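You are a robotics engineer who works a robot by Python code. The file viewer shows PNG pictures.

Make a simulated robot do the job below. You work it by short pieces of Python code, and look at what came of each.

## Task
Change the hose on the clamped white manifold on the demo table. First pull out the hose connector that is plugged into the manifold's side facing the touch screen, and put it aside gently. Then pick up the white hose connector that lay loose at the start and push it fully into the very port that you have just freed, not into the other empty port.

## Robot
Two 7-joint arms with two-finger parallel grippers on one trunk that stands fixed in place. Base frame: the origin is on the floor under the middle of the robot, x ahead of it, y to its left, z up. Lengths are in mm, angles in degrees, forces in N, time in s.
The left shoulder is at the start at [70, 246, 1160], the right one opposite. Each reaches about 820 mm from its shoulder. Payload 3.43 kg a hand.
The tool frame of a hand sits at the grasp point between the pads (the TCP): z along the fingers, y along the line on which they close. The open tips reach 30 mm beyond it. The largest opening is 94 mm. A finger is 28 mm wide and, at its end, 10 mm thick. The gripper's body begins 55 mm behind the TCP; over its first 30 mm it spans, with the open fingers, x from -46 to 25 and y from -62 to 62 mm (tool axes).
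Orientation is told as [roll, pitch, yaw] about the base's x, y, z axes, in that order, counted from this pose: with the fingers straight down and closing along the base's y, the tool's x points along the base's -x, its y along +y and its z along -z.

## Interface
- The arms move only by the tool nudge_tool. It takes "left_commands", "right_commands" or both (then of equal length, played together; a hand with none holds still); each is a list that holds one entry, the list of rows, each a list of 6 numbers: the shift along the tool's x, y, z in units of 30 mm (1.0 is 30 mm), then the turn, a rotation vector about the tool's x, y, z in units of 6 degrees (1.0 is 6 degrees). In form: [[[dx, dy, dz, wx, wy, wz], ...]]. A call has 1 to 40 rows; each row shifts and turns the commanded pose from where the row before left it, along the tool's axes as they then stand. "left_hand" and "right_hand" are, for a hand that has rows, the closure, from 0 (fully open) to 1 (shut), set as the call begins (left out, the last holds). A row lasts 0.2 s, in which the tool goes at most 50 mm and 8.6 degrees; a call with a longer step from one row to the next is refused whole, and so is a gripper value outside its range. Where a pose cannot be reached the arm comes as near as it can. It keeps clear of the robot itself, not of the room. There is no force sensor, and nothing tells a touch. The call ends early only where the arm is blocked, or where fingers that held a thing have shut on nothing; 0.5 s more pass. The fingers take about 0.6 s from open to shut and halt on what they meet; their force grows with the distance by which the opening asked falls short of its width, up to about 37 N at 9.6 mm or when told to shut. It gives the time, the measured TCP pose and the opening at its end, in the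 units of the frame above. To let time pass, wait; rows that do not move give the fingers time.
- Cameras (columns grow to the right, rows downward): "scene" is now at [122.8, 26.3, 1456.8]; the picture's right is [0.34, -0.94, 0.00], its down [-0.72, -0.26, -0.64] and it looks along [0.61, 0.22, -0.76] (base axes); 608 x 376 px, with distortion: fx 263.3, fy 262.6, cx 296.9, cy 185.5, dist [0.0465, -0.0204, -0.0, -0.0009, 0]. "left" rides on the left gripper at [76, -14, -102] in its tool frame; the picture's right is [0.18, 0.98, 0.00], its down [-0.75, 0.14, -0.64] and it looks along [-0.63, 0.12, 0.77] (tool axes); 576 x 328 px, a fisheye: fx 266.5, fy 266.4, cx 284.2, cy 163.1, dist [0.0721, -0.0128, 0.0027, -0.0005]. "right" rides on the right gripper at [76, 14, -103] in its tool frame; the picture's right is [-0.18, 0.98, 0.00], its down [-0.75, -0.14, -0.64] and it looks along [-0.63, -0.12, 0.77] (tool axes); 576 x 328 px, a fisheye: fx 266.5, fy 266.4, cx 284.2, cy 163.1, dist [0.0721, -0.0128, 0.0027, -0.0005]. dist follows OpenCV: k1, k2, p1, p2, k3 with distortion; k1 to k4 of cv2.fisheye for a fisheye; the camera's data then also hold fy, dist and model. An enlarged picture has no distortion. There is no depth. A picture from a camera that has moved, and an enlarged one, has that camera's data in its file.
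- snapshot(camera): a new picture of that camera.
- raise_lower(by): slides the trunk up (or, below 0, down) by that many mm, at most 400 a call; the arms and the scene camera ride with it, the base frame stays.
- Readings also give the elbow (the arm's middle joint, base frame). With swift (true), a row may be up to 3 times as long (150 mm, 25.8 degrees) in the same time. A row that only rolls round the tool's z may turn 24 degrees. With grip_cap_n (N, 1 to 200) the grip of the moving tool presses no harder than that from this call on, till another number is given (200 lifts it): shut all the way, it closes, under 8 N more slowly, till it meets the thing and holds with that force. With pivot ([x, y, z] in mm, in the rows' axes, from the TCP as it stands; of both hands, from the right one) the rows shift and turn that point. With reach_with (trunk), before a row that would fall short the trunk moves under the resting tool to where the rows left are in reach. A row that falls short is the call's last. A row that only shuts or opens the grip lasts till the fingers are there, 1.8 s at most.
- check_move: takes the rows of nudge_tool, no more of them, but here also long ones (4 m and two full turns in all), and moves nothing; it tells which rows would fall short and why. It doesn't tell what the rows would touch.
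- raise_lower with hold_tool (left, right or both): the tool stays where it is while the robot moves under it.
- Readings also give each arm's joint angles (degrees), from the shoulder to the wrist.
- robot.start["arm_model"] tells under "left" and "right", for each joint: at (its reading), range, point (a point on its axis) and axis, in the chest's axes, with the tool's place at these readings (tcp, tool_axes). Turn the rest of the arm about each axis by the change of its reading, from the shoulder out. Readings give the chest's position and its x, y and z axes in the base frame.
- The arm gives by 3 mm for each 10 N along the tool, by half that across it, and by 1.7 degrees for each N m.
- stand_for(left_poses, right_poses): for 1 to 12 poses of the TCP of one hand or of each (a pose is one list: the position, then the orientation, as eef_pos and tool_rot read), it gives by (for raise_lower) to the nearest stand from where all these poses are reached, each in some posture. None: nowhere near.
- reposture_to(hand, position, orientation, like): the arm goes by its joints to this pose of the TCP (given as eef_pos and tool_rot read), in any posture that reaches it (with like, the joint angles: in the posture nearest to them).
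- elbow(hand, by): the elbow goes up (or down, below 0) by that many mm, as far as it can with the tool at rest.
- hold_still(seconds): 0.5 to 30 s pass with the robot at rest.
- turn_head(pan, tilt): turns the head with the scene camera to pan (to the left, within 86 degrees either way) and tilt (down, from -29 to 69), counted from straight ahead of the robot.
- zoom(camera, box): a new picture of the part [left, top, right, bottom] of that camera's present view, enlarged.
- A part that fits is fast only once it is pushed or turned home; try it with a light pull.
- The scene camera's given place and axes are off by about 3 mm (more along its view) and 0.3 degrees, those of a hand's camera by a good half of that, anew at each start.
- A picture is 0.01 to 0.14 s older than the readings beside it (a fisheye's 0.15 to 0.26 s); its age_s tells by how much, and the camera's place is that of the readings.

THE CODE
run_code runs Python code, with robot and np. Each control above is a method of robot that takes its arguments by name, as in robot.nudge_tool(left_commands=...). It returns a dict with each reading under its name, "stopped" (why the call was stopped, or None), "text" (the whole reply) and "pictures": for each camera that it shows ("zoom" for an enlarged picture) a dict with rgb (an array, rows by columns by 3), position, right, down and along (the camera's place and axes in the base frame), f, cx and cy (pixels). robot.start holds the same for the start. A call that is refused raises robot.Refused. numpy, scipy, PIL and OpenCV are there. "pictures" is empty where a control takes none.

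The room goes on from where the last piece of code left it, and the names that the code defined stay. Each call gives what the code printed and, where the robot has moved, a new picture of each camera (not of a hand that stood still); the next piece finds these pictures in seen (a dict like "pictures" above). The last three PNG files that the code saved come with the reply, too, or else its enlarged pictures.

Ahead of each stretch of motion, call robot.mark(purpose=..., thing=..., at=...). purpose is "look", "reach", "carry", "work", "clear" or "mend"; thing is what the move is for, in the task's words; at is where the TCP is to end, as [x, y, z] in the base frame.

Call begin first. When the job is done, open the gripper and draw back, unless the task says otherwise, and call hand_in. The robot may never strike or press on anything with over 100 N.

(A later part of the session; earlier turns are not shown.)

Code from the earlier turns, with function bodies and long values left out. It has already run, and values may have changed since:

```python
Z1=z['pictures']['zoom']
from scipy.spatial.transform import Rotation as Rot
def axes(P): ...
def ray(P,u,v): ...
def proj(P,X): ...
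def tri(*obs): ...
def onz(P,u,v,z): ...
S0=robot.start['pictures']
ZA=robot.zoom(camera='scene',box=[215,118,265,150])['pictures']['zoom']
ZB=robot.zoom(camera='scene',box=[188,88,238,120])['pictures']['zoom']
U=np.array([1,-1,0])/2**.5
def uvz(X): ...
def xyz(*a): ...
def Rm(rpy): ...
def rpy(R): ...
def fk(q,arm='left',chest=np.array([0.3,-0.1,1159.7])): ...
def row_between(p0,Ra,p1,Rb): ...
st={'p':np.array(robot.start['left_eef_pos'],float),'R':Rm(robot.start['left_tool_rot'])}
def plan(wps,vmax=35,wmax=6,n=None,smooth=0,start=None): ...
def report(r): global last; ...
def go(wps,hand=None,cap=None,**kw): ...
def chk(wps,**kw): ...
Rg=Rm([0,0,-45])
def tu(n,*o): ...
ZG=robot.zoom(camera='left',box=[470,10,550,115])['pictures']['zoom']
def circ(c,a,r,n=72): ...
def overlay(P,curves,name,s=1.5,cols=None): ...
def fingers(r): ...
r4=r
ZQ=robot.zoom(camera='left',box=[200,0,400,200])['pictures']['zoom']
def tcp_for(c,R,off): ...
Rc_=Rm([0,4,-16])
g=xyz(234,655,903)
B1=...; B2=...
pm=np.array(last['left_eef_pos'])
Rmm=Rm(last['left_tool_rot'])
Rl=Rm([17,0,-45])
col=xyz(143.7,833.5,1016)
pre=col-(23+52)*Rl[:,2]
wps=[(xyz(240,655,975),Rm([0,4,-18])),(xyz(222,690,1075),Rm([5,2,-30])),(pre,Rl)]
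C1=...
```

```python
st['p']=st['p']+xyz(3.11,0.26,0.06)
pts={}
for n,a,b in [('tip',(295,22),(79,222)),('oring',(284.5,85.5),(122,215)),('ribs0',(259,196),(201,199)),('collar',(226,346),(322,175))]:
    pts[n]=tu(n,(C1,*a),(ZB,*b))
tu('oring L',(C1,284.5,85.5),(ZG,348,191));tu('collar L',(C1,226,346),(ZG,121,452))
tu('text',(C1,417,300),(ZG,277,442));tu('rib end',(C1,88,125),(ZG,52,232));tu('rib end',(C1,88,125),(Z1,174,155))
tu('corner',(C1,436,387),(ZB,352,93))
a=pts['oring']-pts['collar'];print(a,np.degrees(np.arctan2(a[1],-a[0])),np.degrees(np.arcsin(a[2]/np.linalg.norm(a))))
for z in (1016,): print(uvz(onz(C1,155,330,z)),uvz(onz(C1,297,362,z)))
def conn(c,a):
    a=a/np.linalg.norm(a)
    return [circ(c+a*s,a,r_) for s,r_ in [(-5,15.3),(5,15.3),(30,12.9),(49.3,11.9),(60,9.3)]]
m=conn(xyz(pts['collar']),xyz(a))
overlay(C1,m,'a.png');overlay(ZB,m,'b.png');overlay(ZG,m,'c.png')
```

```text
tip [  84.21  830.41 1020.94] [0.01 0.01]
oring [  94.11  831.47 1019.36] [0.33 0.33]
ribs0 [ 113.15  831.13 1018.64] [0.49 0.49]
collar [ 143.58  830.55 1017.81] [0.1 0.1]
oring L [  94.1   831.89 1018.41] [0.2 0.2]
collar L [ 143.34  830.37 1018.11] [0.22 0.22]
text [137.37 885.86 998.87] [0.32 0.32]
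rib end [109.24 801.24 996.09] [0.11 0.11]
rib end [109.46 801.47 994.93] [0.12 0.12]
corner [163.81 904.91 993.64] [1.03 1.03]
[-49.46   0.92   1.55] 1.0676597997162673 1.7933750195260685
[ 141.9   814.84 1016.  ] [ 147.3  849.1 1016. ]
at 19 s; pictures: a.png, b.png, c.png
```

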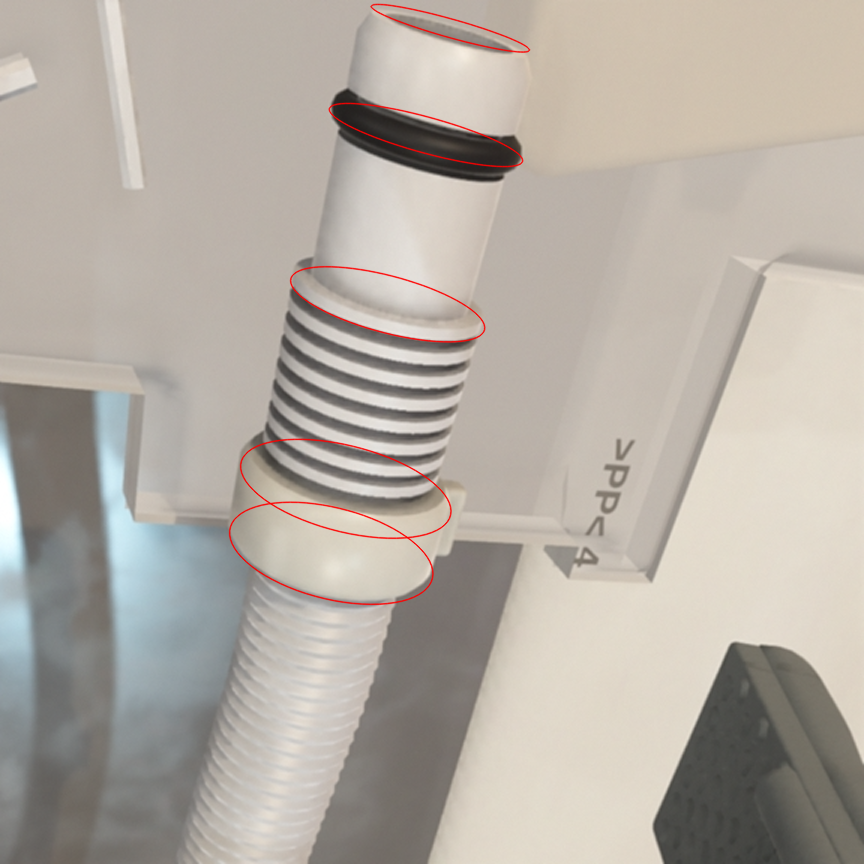

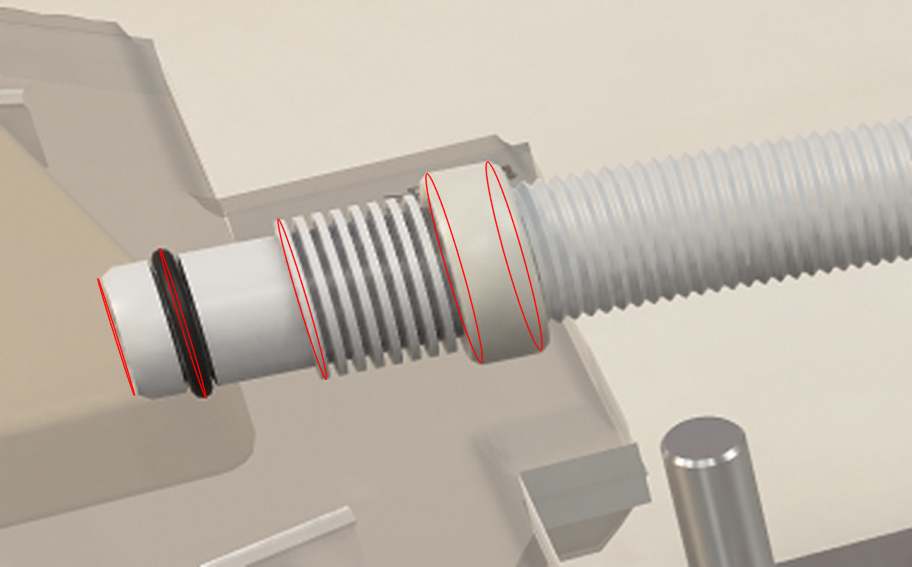

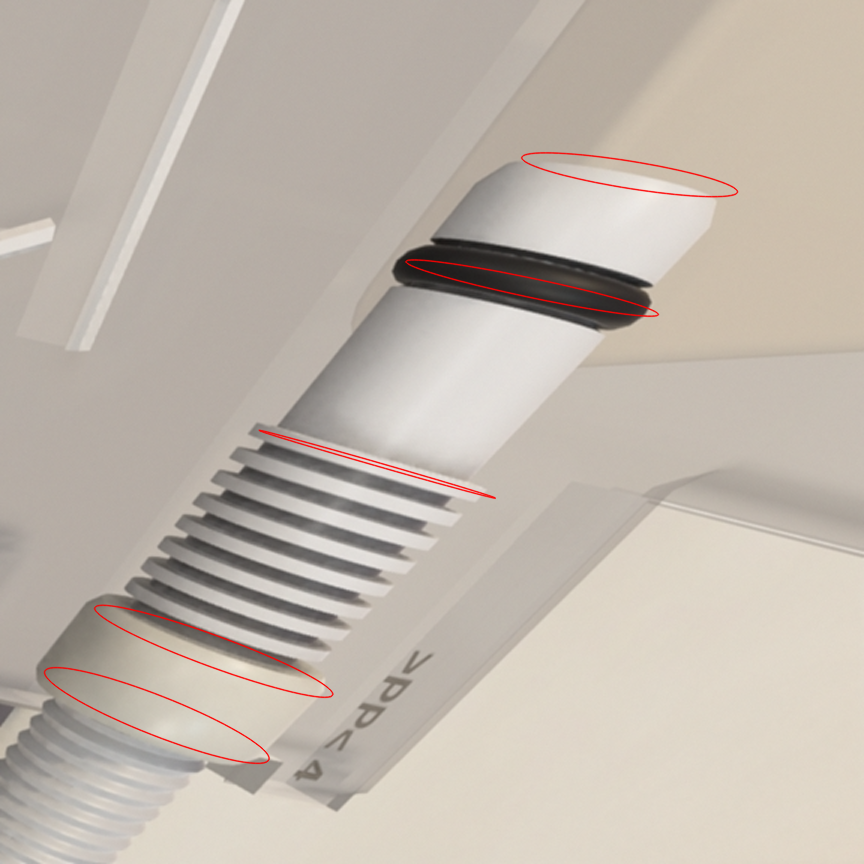

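```python
Rl=Rm([17,1,-45.5]);col=xyz(143.5,832.4,1018)
g=col-22.5*Rl[:,2]
if 'every row' in chk([(g,Rl)],n=6):
    robot.mark(purpose='reach',thing='loose white hose connector',at=[float(v) for v in g])
    r=go([(g,Rl)],n=6,hand=0.54);r7=r
    D1=robot.zoom(camera='left',box=[200,0,400,200])['pictures']['zoom']
    D2=robot.zoom(camera='scene',box=[185,85,245,125])['pictures']['zoom']
    D3=robot.zoom(camera='right',box=[480,135,540,195])['pictures']['zoom']
```

```text
6 every row is in reach
t 20.8 stopped None pos [685.1, 482.9, 1037.4] uvz [ 142.98  825.9  1037.4 ] rot [17.1, 1.0, -45.7] open 43.1
  cmd-meas uvz [ 0.84 -0.08  2.11] cmd rot [ 17.    1.  -45.5] q [114.5, 11.8, -23.2, 35.5, 30.3, -76.0, -45.4] elbow [336.3, 318.2, 1250.8] chest [0.4, -0.2, 1158.6]
at 21 s; pictures: scene, left, 109_zoom.png, 110_zoom.png, 111_zoom.png
```

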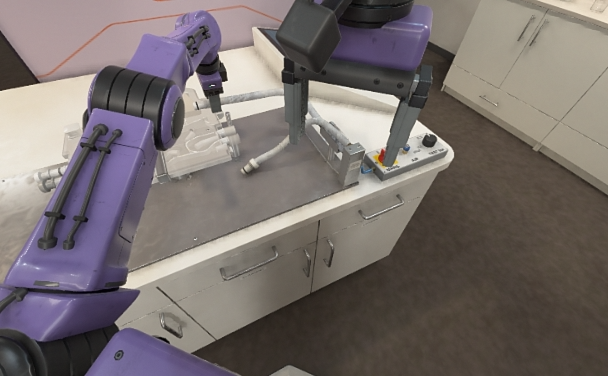

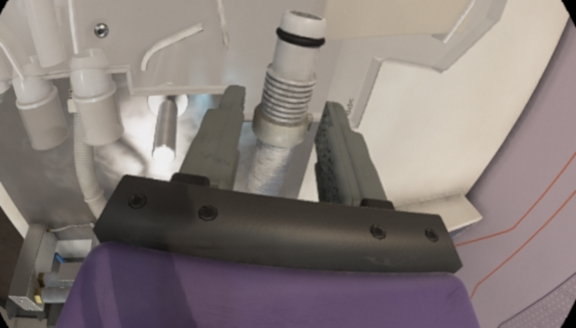

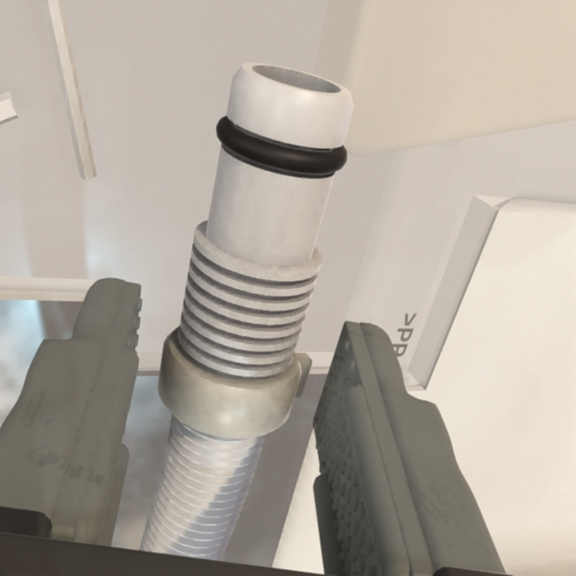

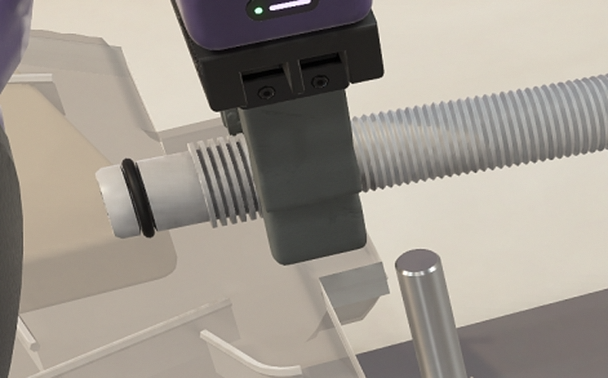

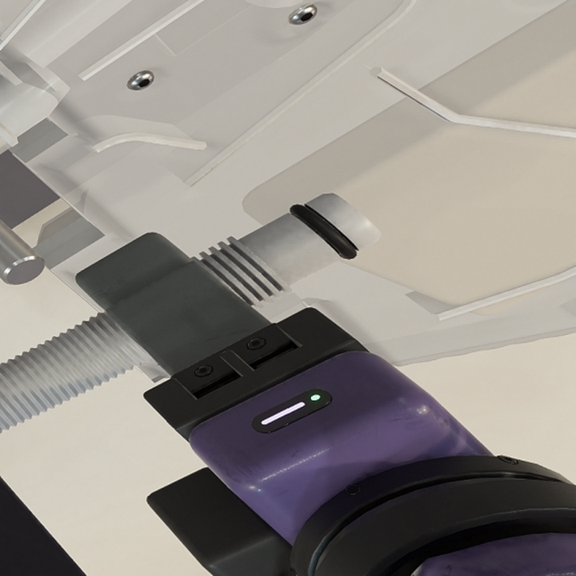

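```python
r=robot.nudge_tool(left_commands=[[[0]*6]],left_hand=1.0);report(r);r8=r
D4=robot.zoom(camera='left',box=[200,0,400,200])['pictures']['zoom']
D5=robot.zoom(camera='scene',box=[185,85,245,125])['pictures']['zoom']
# tool-frame camera
def toolcam(P):
    Q=dict(P);R=Rm(robot.start['left_tool_rot']);L=S0['left']
    Q['position']=np.array([76,-14,-102.])
    for k in ('right','down','along'):Q[k]=R.T@L[k]
    return Q
def ringpos(P,a,b,dia):
    o,d1=ray(P,*a);_,d2=ray(P,*b);h=np.arccos(d1@d2)/2;d=(d1+d2);d/=np.linalg.norm(d)
    return o+d*dia/2/np.sin(h)
print('old oring',ringpos(toolcam(ZQ),(200,214),(331,240),23.8))
print('new oring',ringpos(toolcam(D1),(216,126),(348,158),23.8),'ribs0',ringpos(toolcam(D1),(194,231),(322,258),25.8),'collar',ringpos(toolcam(D1),(159,367),(299,394),30.6))
```

```text
t 21.9 stopped None pos [683.8, 483.6, 1038.5] uvz [ 141.56  825.48 1038.5 ] rot [17.1, 1.0, -45.7] open 29.6
  cmd-meas uvz [2.26 0.34 1.01] cmd rot [ 17.    1.  -45.5] q [114.7, 11.7, -23.3, 35.9, 30.2, -75.9, -45.6] elbow [335.6, 315.6, 1251.5] chest [0.4, -0.3, 1158.6]
old oring [36.47 -1.6  17.15]
new oring [48.94 -1.03 24.82] ribs0 [29.35 -1.24 27.68] collar [ 1.85 -2.12 20.47]
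at 22 s; pictures: scene, left, 114_zoom.png, 115_zoom.png
```

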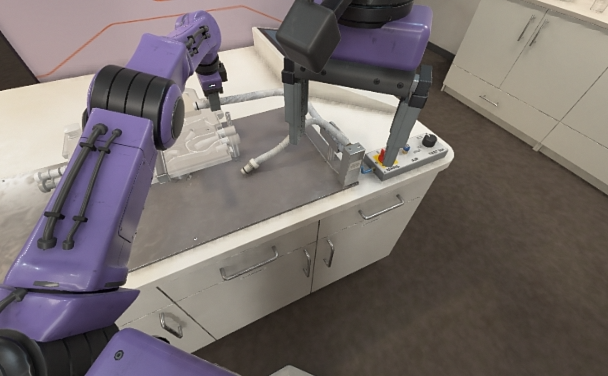

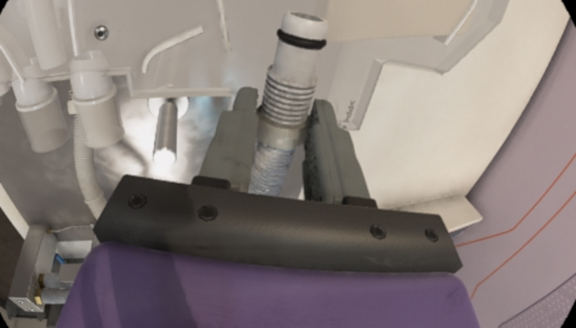

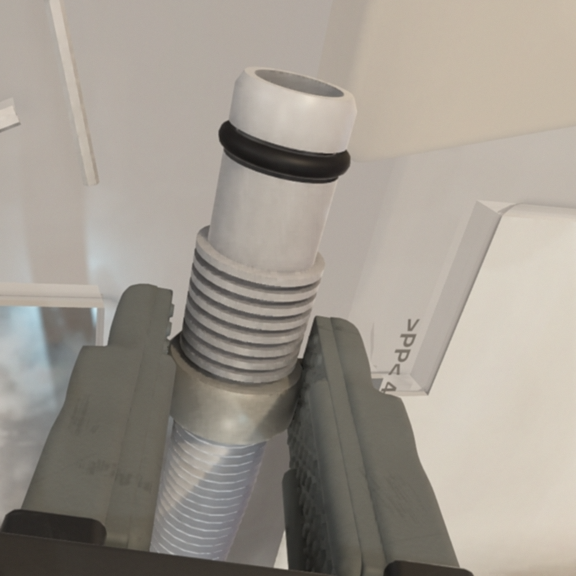

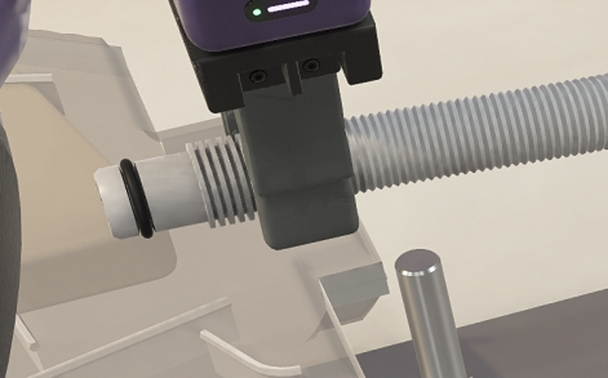

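```python
offn=[0,0,22]
R1=Rm([16,1,-45.5]);R2=Rm([6,0,-45])
wps=[(tcp_for((146,824,1046),R1,offn),R1),(tcp_for((200,730,1045),R2,offn),R2)]
if 'every row' in chk(wps,vmax=22,smooth=0.8):
    robot.mark(purpose='carry',thing='loose white hose connector',at=[float(v) for v in wps[-1][0]])
    r=go(wps,vmax=22,smooth=0.8);r9=r
    E1=robot.zoom(camera='left',box=[200,0,400,200])['pictures']['zoom']
    E2=robot.zoom(camera='scene',box=[200,60,380,200])['pictures']['zoom']
```

```text
9 every row is in reach
t 24.6 stopped None pos [654.3, 376.0, 1066.6] uvz [ 196.79  728.53 1066.6 ] rot [6.0, 0.1, -44.6] open 29.6
  cmd-meas uvz [ 3.21 -0.83  0.28] cmd rot [  6.   0. -45.] q [125.0, 2.2, -20.6, 49.9, 37.6, -85.2, -36.7] elbow [325.2, 269.1, 1301.9] chest [0.3, 0.7, 1159.3]
at 25 s; pictures: scene, left, 119_zoom.png, 120_zoom.png
```

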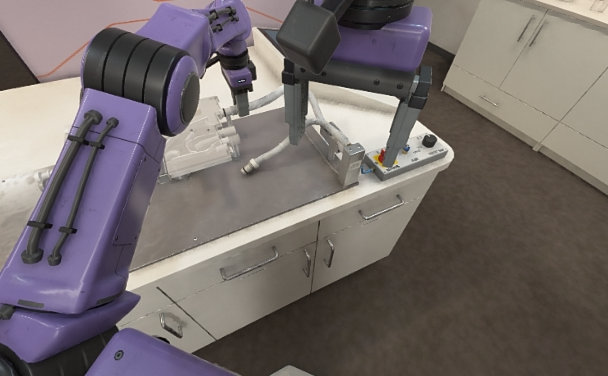

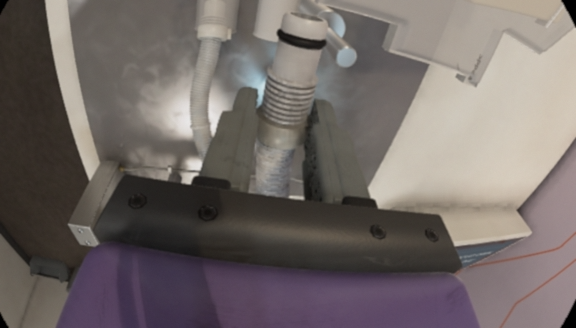

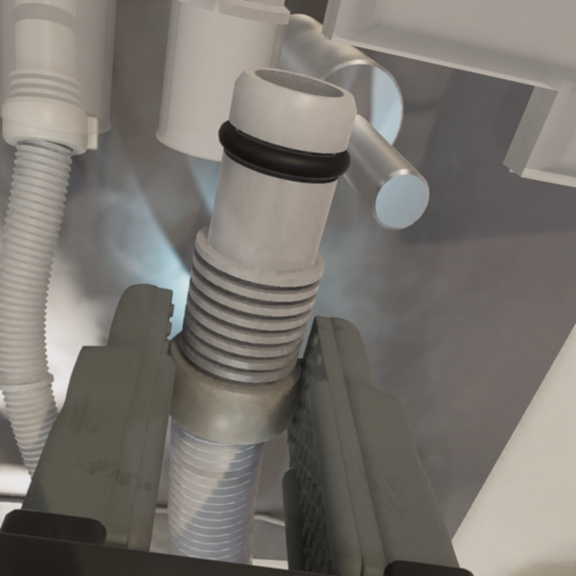

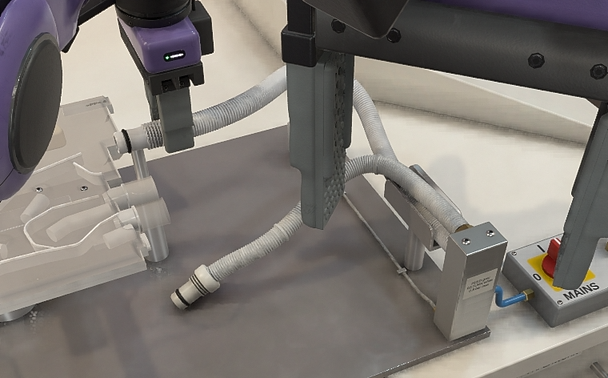

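```python
print('new oring',ringpos(toolcam(E1),(218,131),(351,162),23.8))
wps=[(xyz(238,692,1038),Rm([1,0,-45])),(xyz(240,686,1007),Rg)]
if 'every row' in chk(wps,vmax=18,smooth=0.8):
    robot.mark(purpose='carry',thing='loose white hose connector',at=[float(v) for v in wps[-1][0]])
    r=go(wps,vmax=18,smooth=0.8);r10=r
    F1=robot.zoom(camera='left',box=[200,0,400,200])['pictures']['zoom']
    F2=robot.zoom(camera='left',box=[240,0,370,40])['pictures']['zoom']
    F3=robot.zoom(camera='scene',box=[222,118,272,150])['pictures']['zoom']
```

```text
new oring [48.58 -0.57 23.58]
8 every row is in reach
t 26.6 stopped None pos [653.8, 316.5, 1005.6] uvz [ 238.51  686.11 1005.6 ] rot [0.2, 0.0, -44.5] open 29.6
  cmd-meas uvz [ 1.49 -0.11  1.4 ] cmd rot [  0.   0. -45.] q [120.2, -0.7, -16.1, 51.4, 38.9, -83.5, -33.2] elbow [335.1, 253.5, 1280.9] chest [0.1, 0.8, 1159.3]
at 27 s; pictures: scene, left, 124_zoom.png, 125_zoom.png, 126_zoom.png
```

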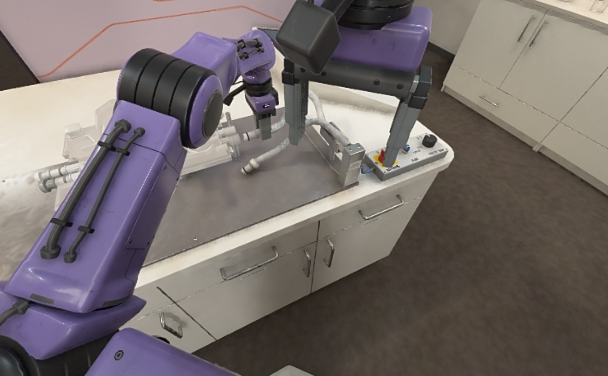

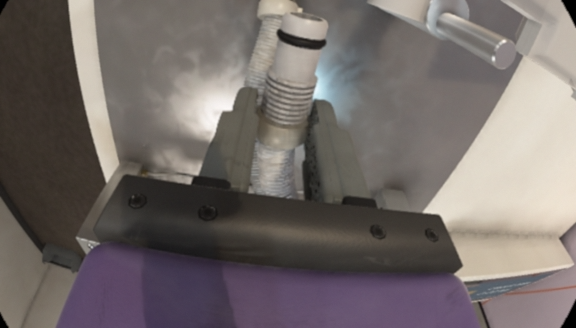

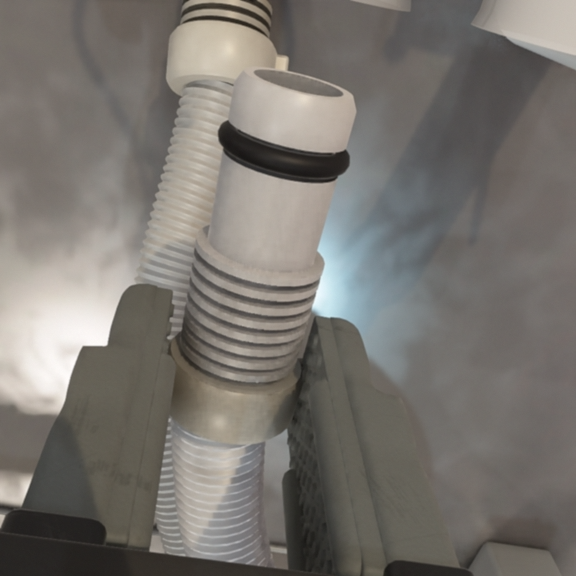

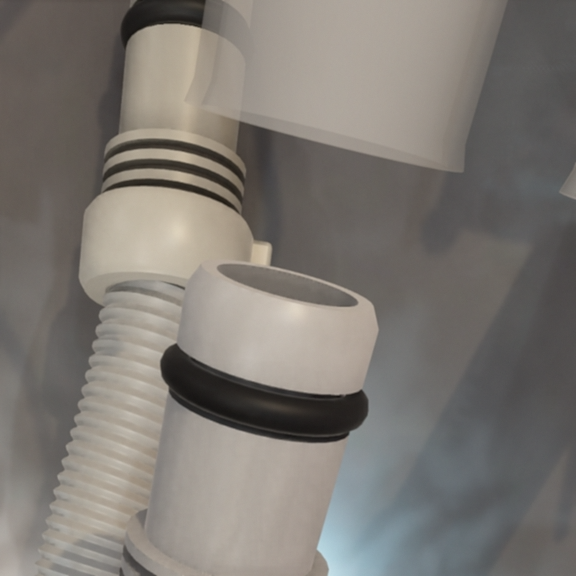

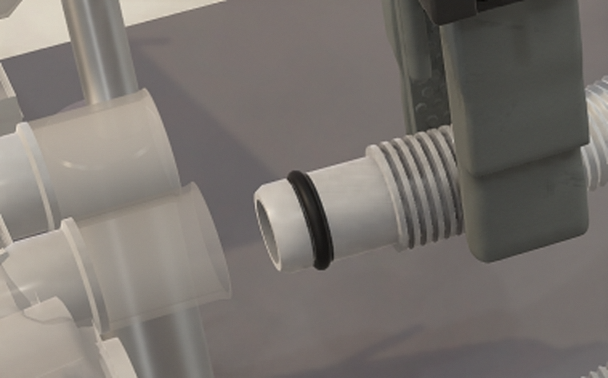

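```python
def mid(P,a,b):
    o,d1=ray(P,*a);_,d2=ray(P,*b);return (P,*proj(P,o+100*(d1+d2)))
mo=tu('mouth',mid(F2,(185,98),(465,170)),mid(F3,(193,182),(231,298)))
tp=tu('tip',mid(F2,(217,267),(357,302)),mid(F3,(257,200),(277,264)))
og=tu('oring',mid(F2,(161,362),(369,410)),mid(F3,(295,171),(325,270)))
rb=tu('ribs0',mid(F1,(196,236),(324,264)),mid(F3,(371,145),(404,251)))
print('flange',uvz(onz(F3,84.5,279,mo[2])))
print('collar',uvz(onz(F1,236,385,og[2])))
a=xyz(tp-rb);a/=np.linalg.norm(a);print(uvz(a))
m=conn(xyz(og)-49.3*a,a)
pr=[circ(xyz(u,mo[1],mo[2]),U,r_) for u,r_ in [(mo[0]-31,14.3),(mo[0],13.8),(og[0],11.9),(rb[0],12.9)]]
cols=[(255,0,0)]*5+[(0,160,0)]*4
overlay(F2,m+pr,'a.png',cols=cols);overlay(F3,m+pr,'b.png',s=2,cols=cols);overlay(F1,m+pr,'c.png',cols=cols)
```

```text
mouth [166.08 683.94 986.98] [0.2 0.2]
tip [178.97 683.64 985.11] [0.15 0.15]
oring [189.18 683.73 984.72] [0.19 0.19]
ribs0 [207.99 683.53 984.73] [0.63 0.63]
flange [135.19 683.22 986.98]
collar [237.53 684.64 984.72]
[-1.    0.    0.01]
at 27 s; pictures: a.png, b.png, c.png
```

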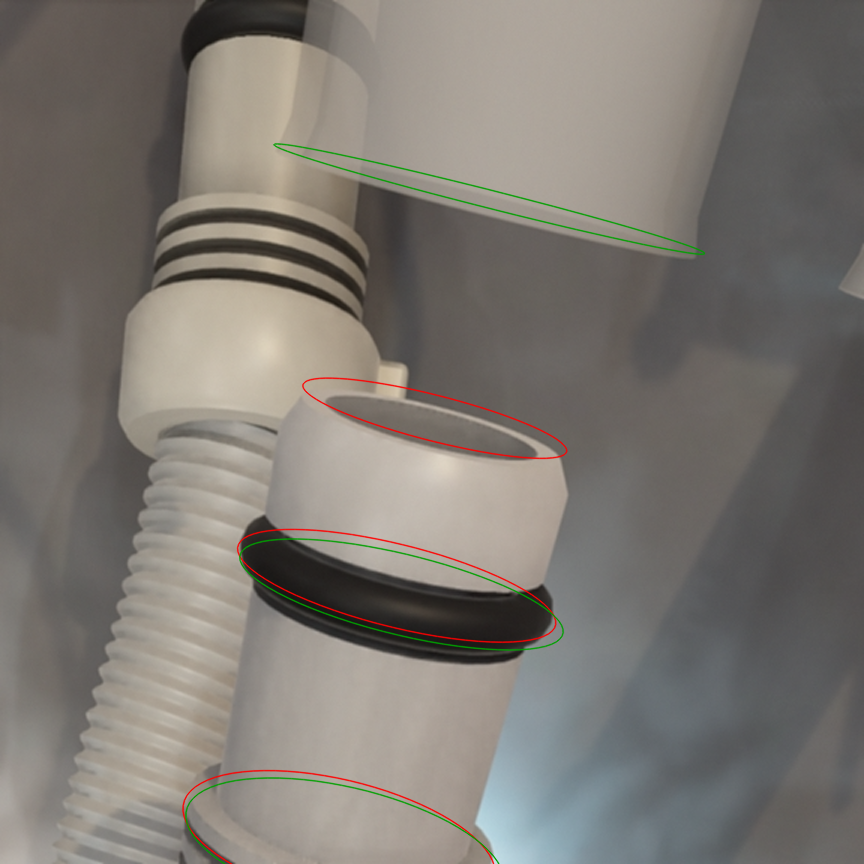

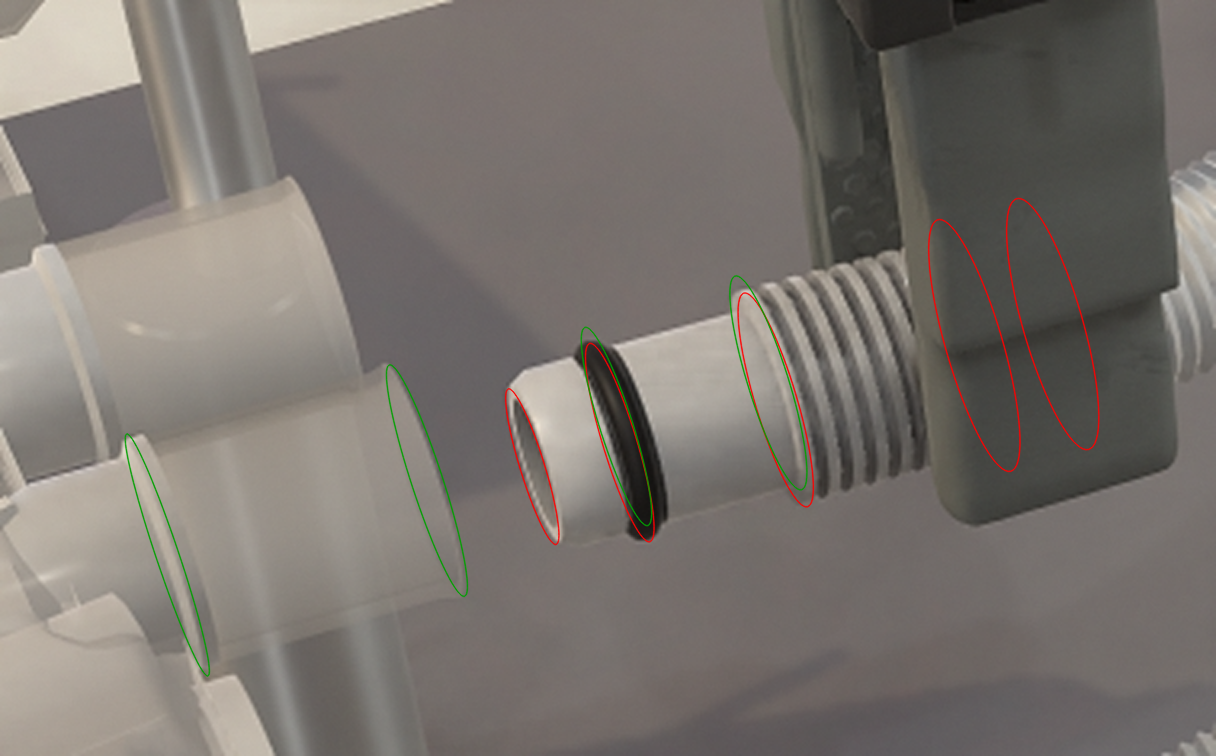

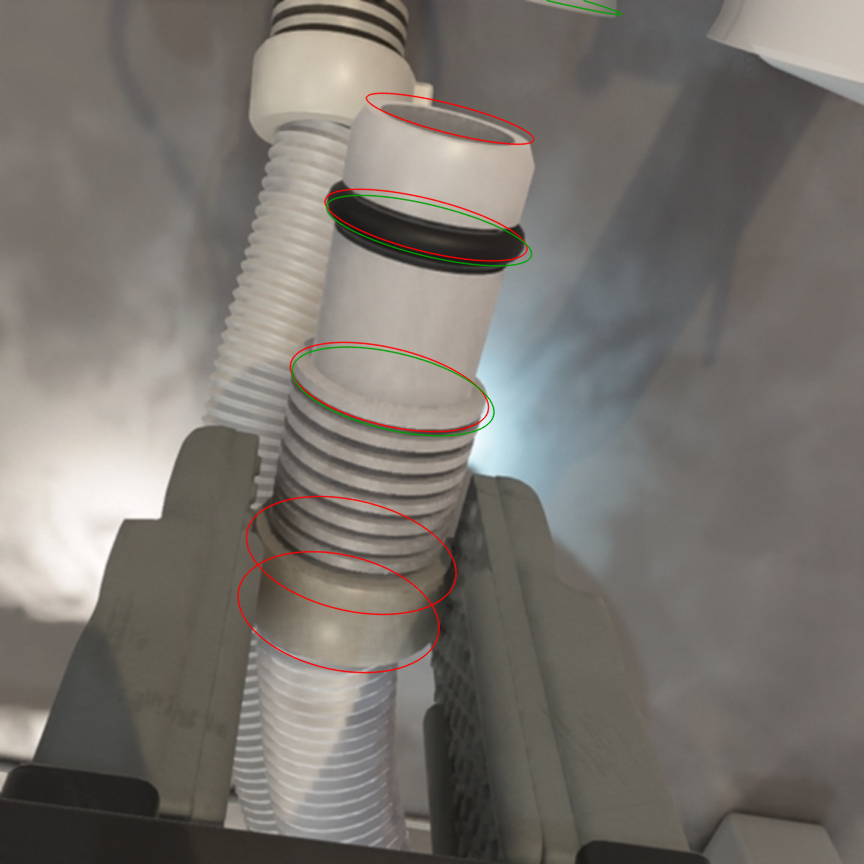

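```python
wps=[(xyz(233,686.2,1009),Rg),(xyz(218,686.2,1009),Rg)]
robot.mark(purpose='work',thing='white hose connector into the freed port',at=[float(v) for v in wps[-1][0]])
r=go(wps,n=5);r11=r
G1=robot.zoom(camera='left',box=[230,0,380,100])['pictures']['zoom']
G2=robot.zoom(camera='scene',box=[222,118,272,150])['pictures']['zoom']
```

```text
t 28.1 stopped None pos [638.4, 333.1, 1009.7] uvz [ 215.88  686.95 1009.7 ] rot [0.2, 0.0, -44.5] open 29.6
  cmd-meas uvz [ 2.12 -0.75 -0.7 ] cmd rot [  0.   0. -45.] q [123.5, -0.9, -18.2, 57.6, 39.6, -80.5, -37.4] elbow [327.1, 251.7, 1299.1] chest [0.4, 0.9, 1159.8]
at 28 s; pictures: scene, left, 129_zoom.png, 130_zoom.png
```

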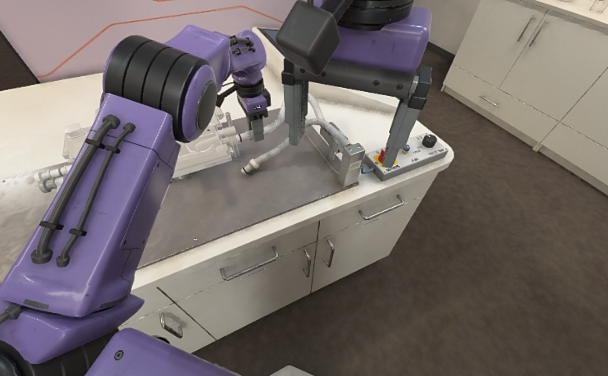

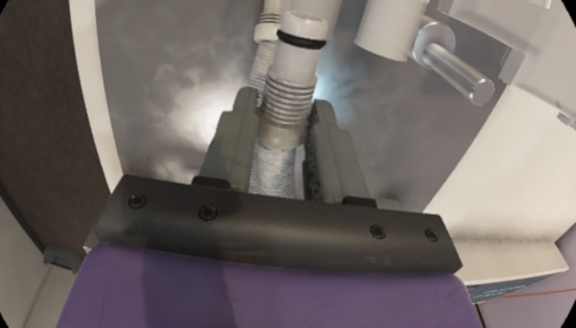

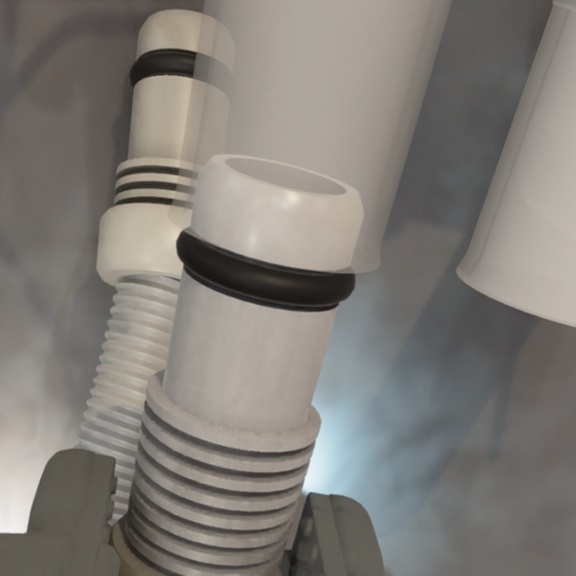

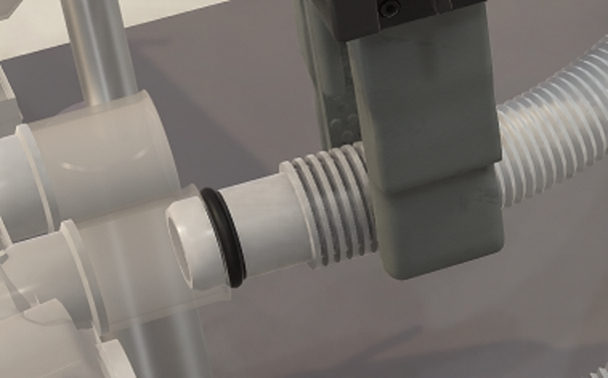

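```python
og=tu('oring',mid(G1,(176,243),(356,284)),mid(G2,(207,187),(238,287)))
g=xyz(191,686.2,1009)
robot.mark(purpose='work',thing='white hose connector into the freed port',at=[float(v) for v in g])
r=go([(g,Rg)],n=7);r12=r
H1=robot.zoom(camera='left',box=[230,0,380,100])['pictures']['zoom']
H2=robot.zoom(camera='scene',box=[215,118,265,150])['pictures']['zoom']
```

```text
oring [168.47 683.76 987.61] [0.12 0.12]
t 29.8 stopped None pos [628.2, 341.9, 1009.6] uvz [ 202.44  685.96 1009.6 ] rot [0.3, -1.4, -44.9] open 29.6
  cmd-meas uvz [-11.44   0.24  -0.6 ] cmd rot [  0.   0. -45.] q [127.3, 0.1, -18.6, 64.1, 38.9, -76.1, -42.5] elbow [318.9, 253.1, 1314.4] chest [3.6, -2.8, 1160.8]
at 30 s; pictures: scene, right, left, 133_zoom.png, 134_zoom.png
```

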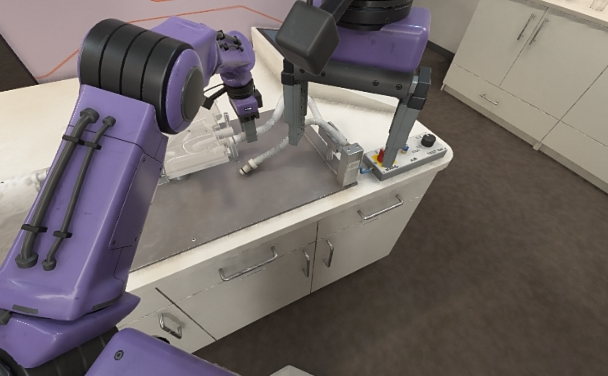

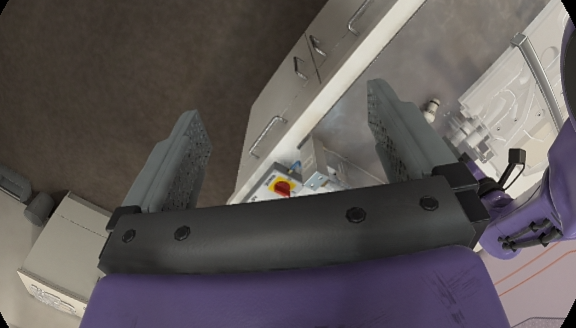

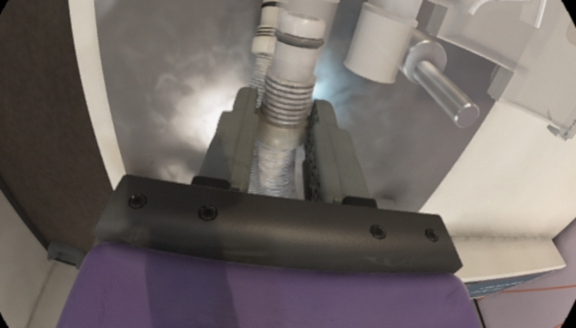

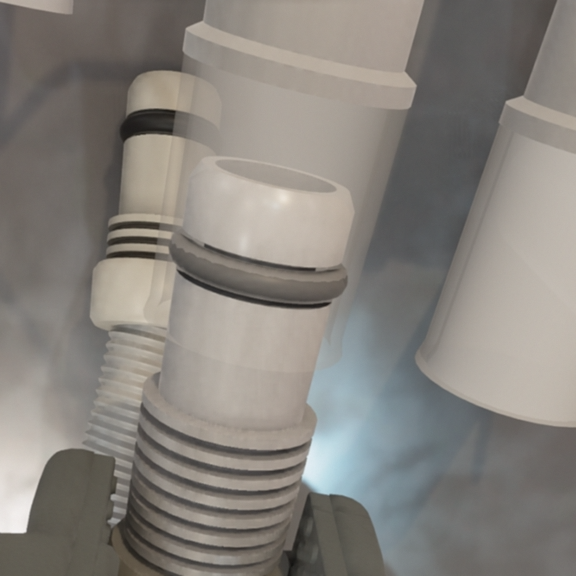

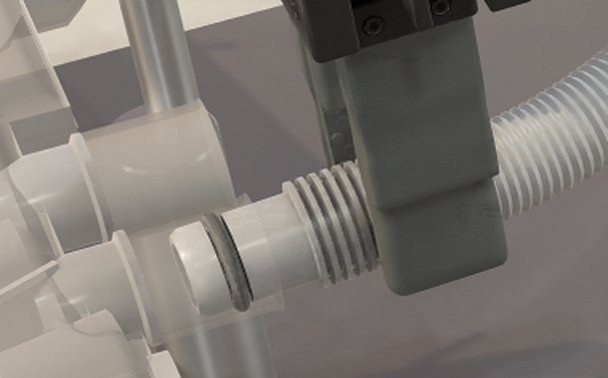

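```python
fl=tu('flange',mid(H1,(184,40),(416,93)),mid(H2,(117,230),(155,351)))
og=tu('oring',mid(H1,(169,243),(349,280)),mid(H2,(211,213),(243,312)))
tp=tu('tip',mid(H1,(217,161),(337,188)),mid(H2,(173,238),(193,303)))
rb=tu('ribs0',mid(H1,(143,388),(317,421)),mid(H2,(287,182),(321,287)))
mo=tu('mouth',mid(H1,(146,318),(342,355)),mid(H2,(245,194),(284,309)))
print(uvz(H1['position']),H2['right'],ZA['right'])
```

```text
flange [133.4  683.84 985.4 ] [0.06 0.06]
oring [154.62 683.87 985.66] [0.43 0.43]
tip [144.4  683.59 987.33] [0.39 0.39]
ribs0 [173.36 684.   986.93] [0.59 0.59]
mouth [163.89 683.99 985.61] [0.19 0.19]
[ 123.53  670.55 1109.6 ] [ 0.34 -0.94 -0.  ] [ 0.34 -0.94  0.  ]
at 30 s; pictures: none, as the robot has not moved
```

```python
def defl(r,cmd):
    A=np.array(r['chest axes']).T;c=np.array(r['chest position'])
    loc=A.T@(np.array(r['left_eef_pos'])-c)+np.array([0.3,-0.1,1159.7])
    print('chest rot',Rot.from_matrix(A).as_rotvec(degrees=True),'chest shift',uvz(c-[0.3,-0.1,1159.7]),'arm defl',uvz(loc-cmd),'total',uvz(r['left_eef_pos']-cmd))
defl(r4,xyz(228.5,686,1000));defl(r11,xyz(218,686.2,1009));defl(r12,xyz(191,686.2,1009));print(r12['text'])
```

```text
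chest rot [-0.09 -0.09  0.02] chest shift [-2.97  0.57  0.1 ] arm defl [-4.49  0.26  0.26] total [-7.32  0.88  0.8 ]
chest rot [-0.03  0.    0.  ] chest shift [-0.64  0.78  0.1 ] arm defl [-1.54  0.03  0.77] total [-2.12  0.75  0.7 ]
chest rot [ 0.16  0.17 -0.1 ] chest shift [4.24 0.42 1.1 ] arm defl [ 6.58 -0.29  0.35] total [11.44 -0.24  0.6 ]
time: 29.8
left_eef_pos: [628.2, 341.9, 1009.6]
left_tool_rot: [0.3, -1.4, -44.9]
left_opening: 29.6
left_joint angles: [127.3, 0.1, -18.6, 64.1, 38.9, -76.1, -42.5]
left_elbow: [318.9, 253.1, 1314.4]
right_eef_pos: [357.3, 52.2, 1281.7]
right_tool_rot: [0.3, 0.3, -0.2]
right_opening: 94.1
right_joint angles: [146.7, 6.4, 79.2, 79.3, 104.1, 121.6, -150.3]
right_elbow: [234.0, -251.5, 1402.8]
left joints allow a turn about the tool's z of: [170.0, -220.0]
trunk travel left (down, up): [-740.0, 100.0]
chest position: [3.6, -2.8, 1160.8]
chest axes: [[1.0, -0.0018, -0.0029], [0.0018, 1.0, 0.0028], [0.0029, -0.0028, 1.0]]
head pan, tilt: [19.8, 49.9]
at 30 s; pictures: none, as the robot has not moved
```

```python
Rp=Rm([0,1.2,-45]);g=tcp_for((183,686.2,986.4),Rp,offn);print(uvz(g))
robot.mark(purpose='work',thing='white hose connector into the freed port',at=[float(v) for v in g])
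r=go([(g,Rp)],n=4);r13=r;defl(r,g)
I1=robot.zoom(camera='left',box=[230,0,380,100])['pictures']['zoom']
I2=robot.zoom(camera='scene',box=[215,118,265,150])['pictures']['zoom']
```

```text
[ 183.46  686.2  1008.4 ]
t 31.2 stopped None pos [621.5, 348.7, 1008.3] uvz [ 192.9   686.03 1008.3 ] rot [0.2, -0.3, -44.8] open 29.6
  cmd-meas uvz [-9.44  0.17  0.1 ] cmd rot [ -0.    1.2 -45. ] q [127.7, 0.1, -19.0, 65.0, 38.3, -76.3, -42.6] elbow [315.9, 259.8, 1316.4] chest [3.8, -3.0, 1160.7]
chest rot [0.17 0.19 0.03] chest shift [4.53 0.42 1.  ] arm defl [ 5.99 -0.66 -0.08] total [ 9.44 -0.17 -0.1 ]
at 31 s; pictures: scene, left, 137_zoom.png, 138_zoom.png
```

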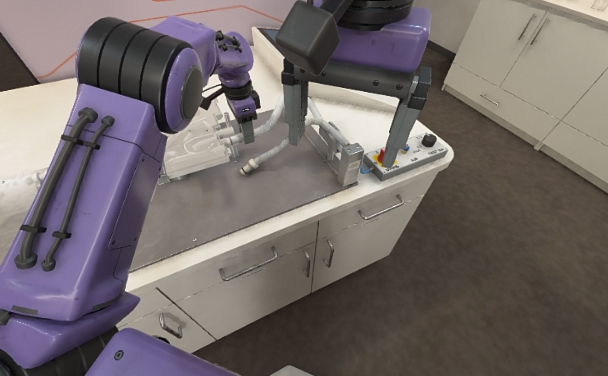

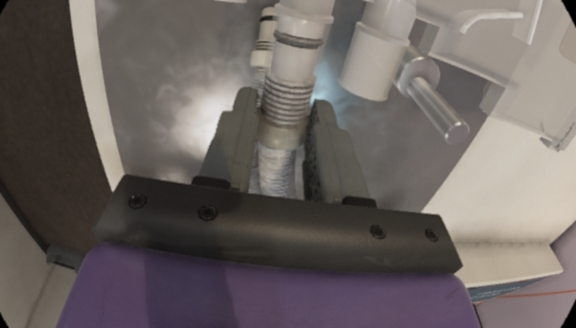

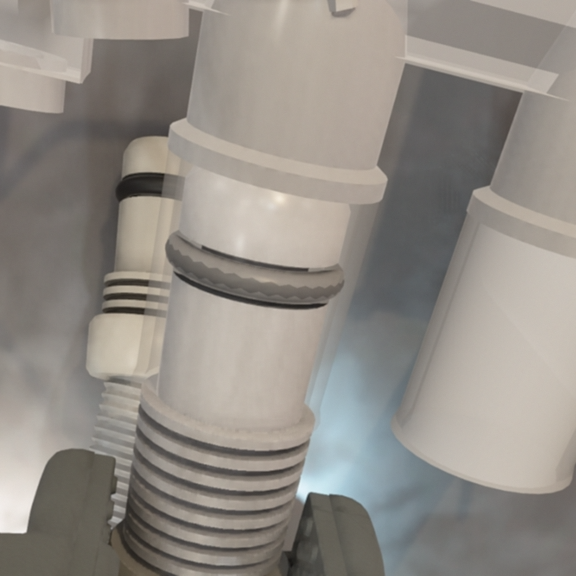

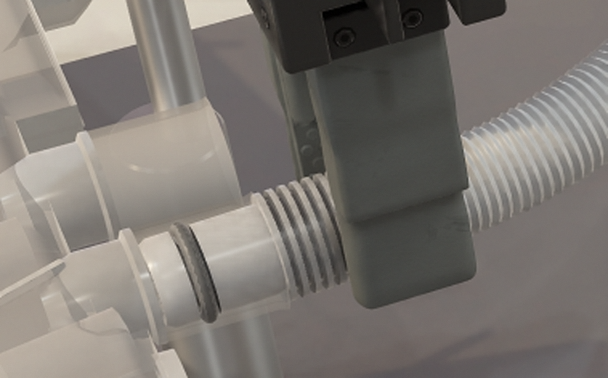

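```python
fl=tu('flange',mid(I1,(169,134),(387,181)),mid(I2,(124,228),(162,349)))
og=tu('oring',mid(I1,(165,243),(346,280)),mid(I2,(177,222),(210,322)))
Rp=Rm([0,1.6,-45]);g=tcp_for((180,686.2,986.4),Rp,offn)
robot.mark(purpose='work',thing='white hose connector into the freed port',at=[float(v) for v in g])
r=go([(g,Rp)],n=2);r14=r;defl(r,g)
J1=robot.zoom(camera='left',box=[230,0,380,100])['pictures']['zoom']
J2=robot.zoom(camera='scene',box=[215,118,265,150])['pictures']['zoom']
```

```text
flange [133.88 681.93 987.14] [0.5 0.5]
oring [145.59 681.76 987.8 ] [0.22 0.22]
t 31.6 stopped None pos [621.5, 348.6, 1008.1] uvz [ 192.97  685.96 1008.1 ] rot [0.2, -0.2, -44.9] open 29.6
  cmd-meas uvz [-12.36   0.24   0.29] cmd rot [ -0.    1.6 -45. ] q [127.7, 0.1, -19.0, 65.1, 38.2, -76.3, -42.6] elbow [315.3, 256.2, 1313.9] chest [3.9, -2.7, 1160.7]
chest rot [ 0.15  0.19 -0.01] chest shift [4.38 0.71 1.  ] arm defl [ 8.48 -0.84 -0.2 ] total [12.36 -0.24 -0.29]
at 32 s; pictures: scene, 141_zoom.png, 142_zoom.png
```

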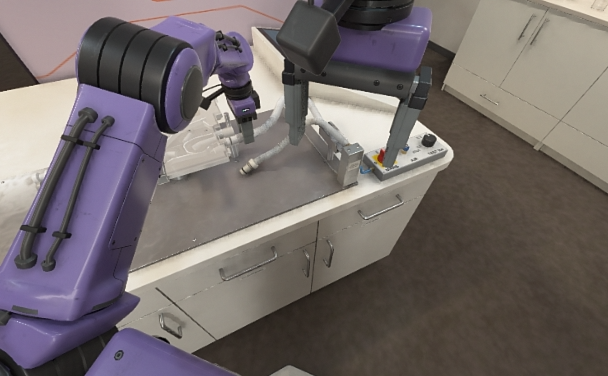

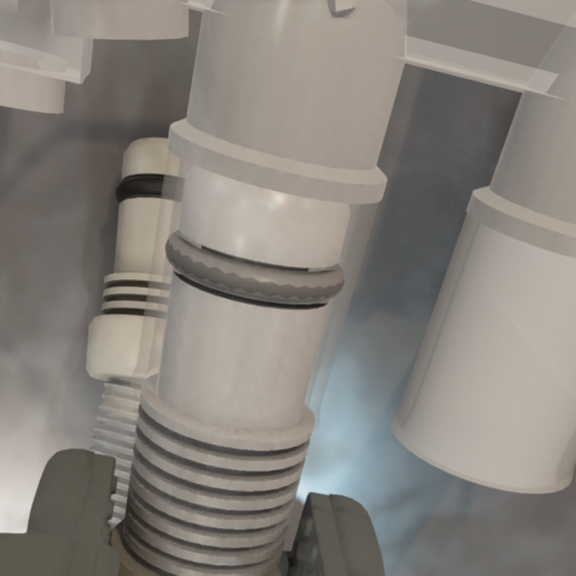

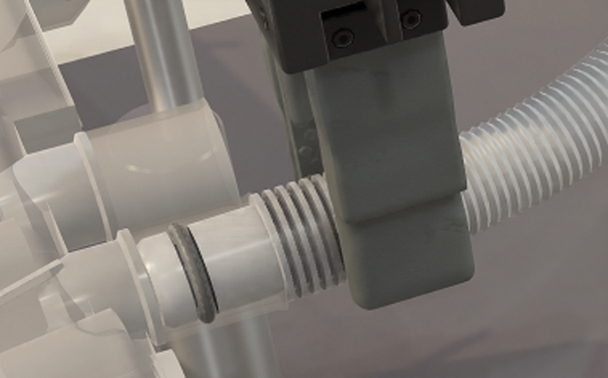

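```python
K0=robot.zoom(camera='left',box=[230,0,380,100])['pictures']['zoom']
g=xyz(198,686.1,1008.6)
robot.mark(purpose='work',thing='white hose connector, light pull check',at=[float(v) for v in g])
r=go([(g,Rg)],n=5);r15=r;defl(r,g)
K1=robot.zoom(camera='left',box=[230,0,380,100])['pictures']['zoom']
K2=robot.zoom(camera='scene',box=[215,118,265,150])['pictures']['zoom']
```

```text
t 33.0 stopped None pos [621.8, 348.7, 1007.9] uvz [ 193.11  686.25 1007.9 ] rot [0.0, 0.3, -44.8] open 29.6
  cmd-meas uvz [ 4.89 -0.15  0.7 ] cmd rot [  0.   0. -45.] q [126.2, 0.0, -18.6, 62.5, 38.1, -78.1, -40.5] elbow [323.3, 256.1, 1308.1] chest [-2.5, 1.5, 1160.3]
chest rot [-0.05 -0.04  0.12] chest shift [-3.11 -0.85  0.6 ] arm defl [-0.5   0.59 -1.46] total [-4.89  0.15 -0.7 ]
at 33 s; pictures: scene, right, 144_zoom.png, 146_zoom.png, 147_zoom.png
```

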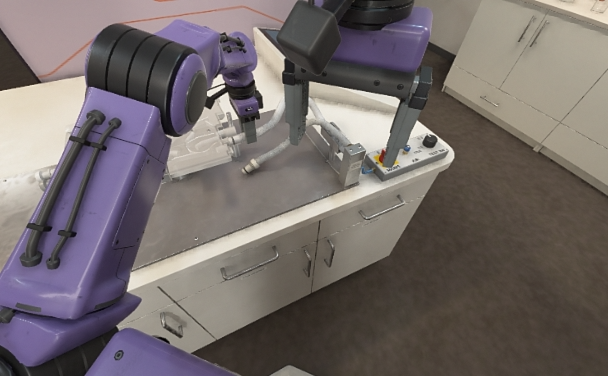

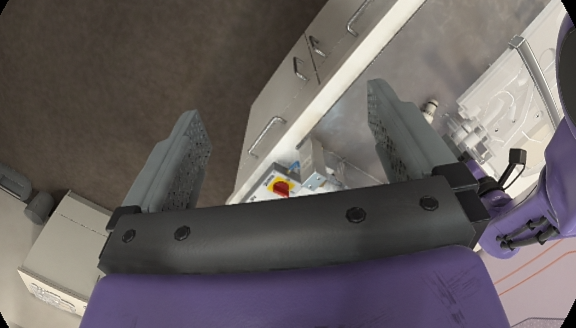

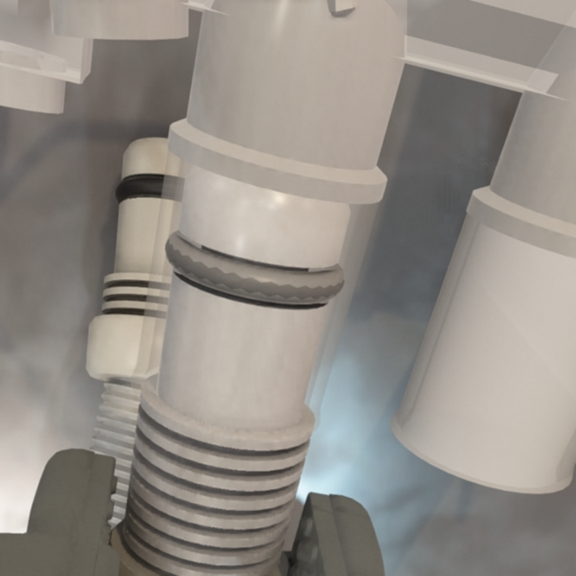

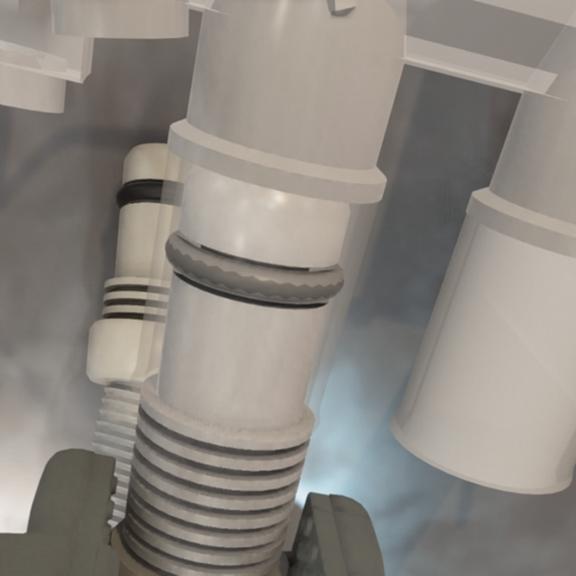

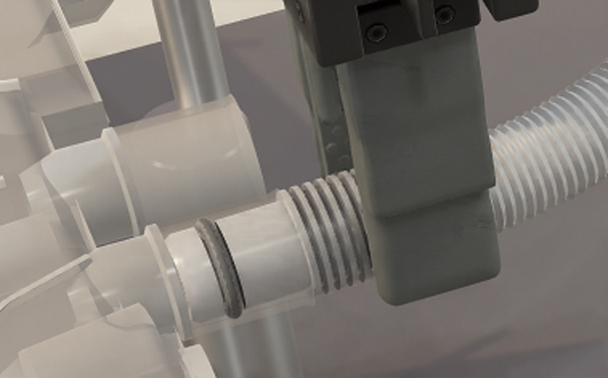

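```python
g1=xyz(195,686.1,1008.6);g2=xyz(190,665,1135)
rows1,p1=plan([(g1,Rg)],n=2)
rows2,p2=plan([(xyz(195,686,1060),Rg),(g2,Rg)],vmax=30,smooth=0.7,start=p1[-1])
rows=rows1+[[0]*6]+rows2
t=robot.check_move(left_commands=[rows])['text'];print(t)
if 'every row' in t:
    robot.mark(purpose='clear',thing='white hose connector',at=[float(v) for v in g2])
    r=robot.nudge_tool(left_commands=[rows],left_hand=0.25);st['p'],st['R']=p2[-1];report(r)
    M1=robot.zoom(camera='left',box=[270,0,390,100])['pictures']['zoom']
    M2=robot.zoom(camera='scene',box=[215,118,265,150])['pictures']['zoom']
    M3=robot.zoom(camera='scene',box=[200,60,460,230])['pictures']['zoom']
```

```text
every row is in reach
t 35.6 stopped None pos [605.5, 335.2, 1135.7] uvz [ 191.13  665.18 1135.7 ] rot [-0.1, 0.3, -45.2] open 71.0
  cmd-meas uvz [-1.13 -0.18 -0.7 ] cmd rot [  0.   0. -45.] q [138.7, -1.2, -18.6, 61.6, 41.7, -94.8, -32.6] elbow [281.6, 249.6, 1361.7] chest [0.4, -0.5, 1159.6]
at 36 s; pictures: scene, left, 151_zoom.png, 152_zoom.png, 153_zoom.png
```

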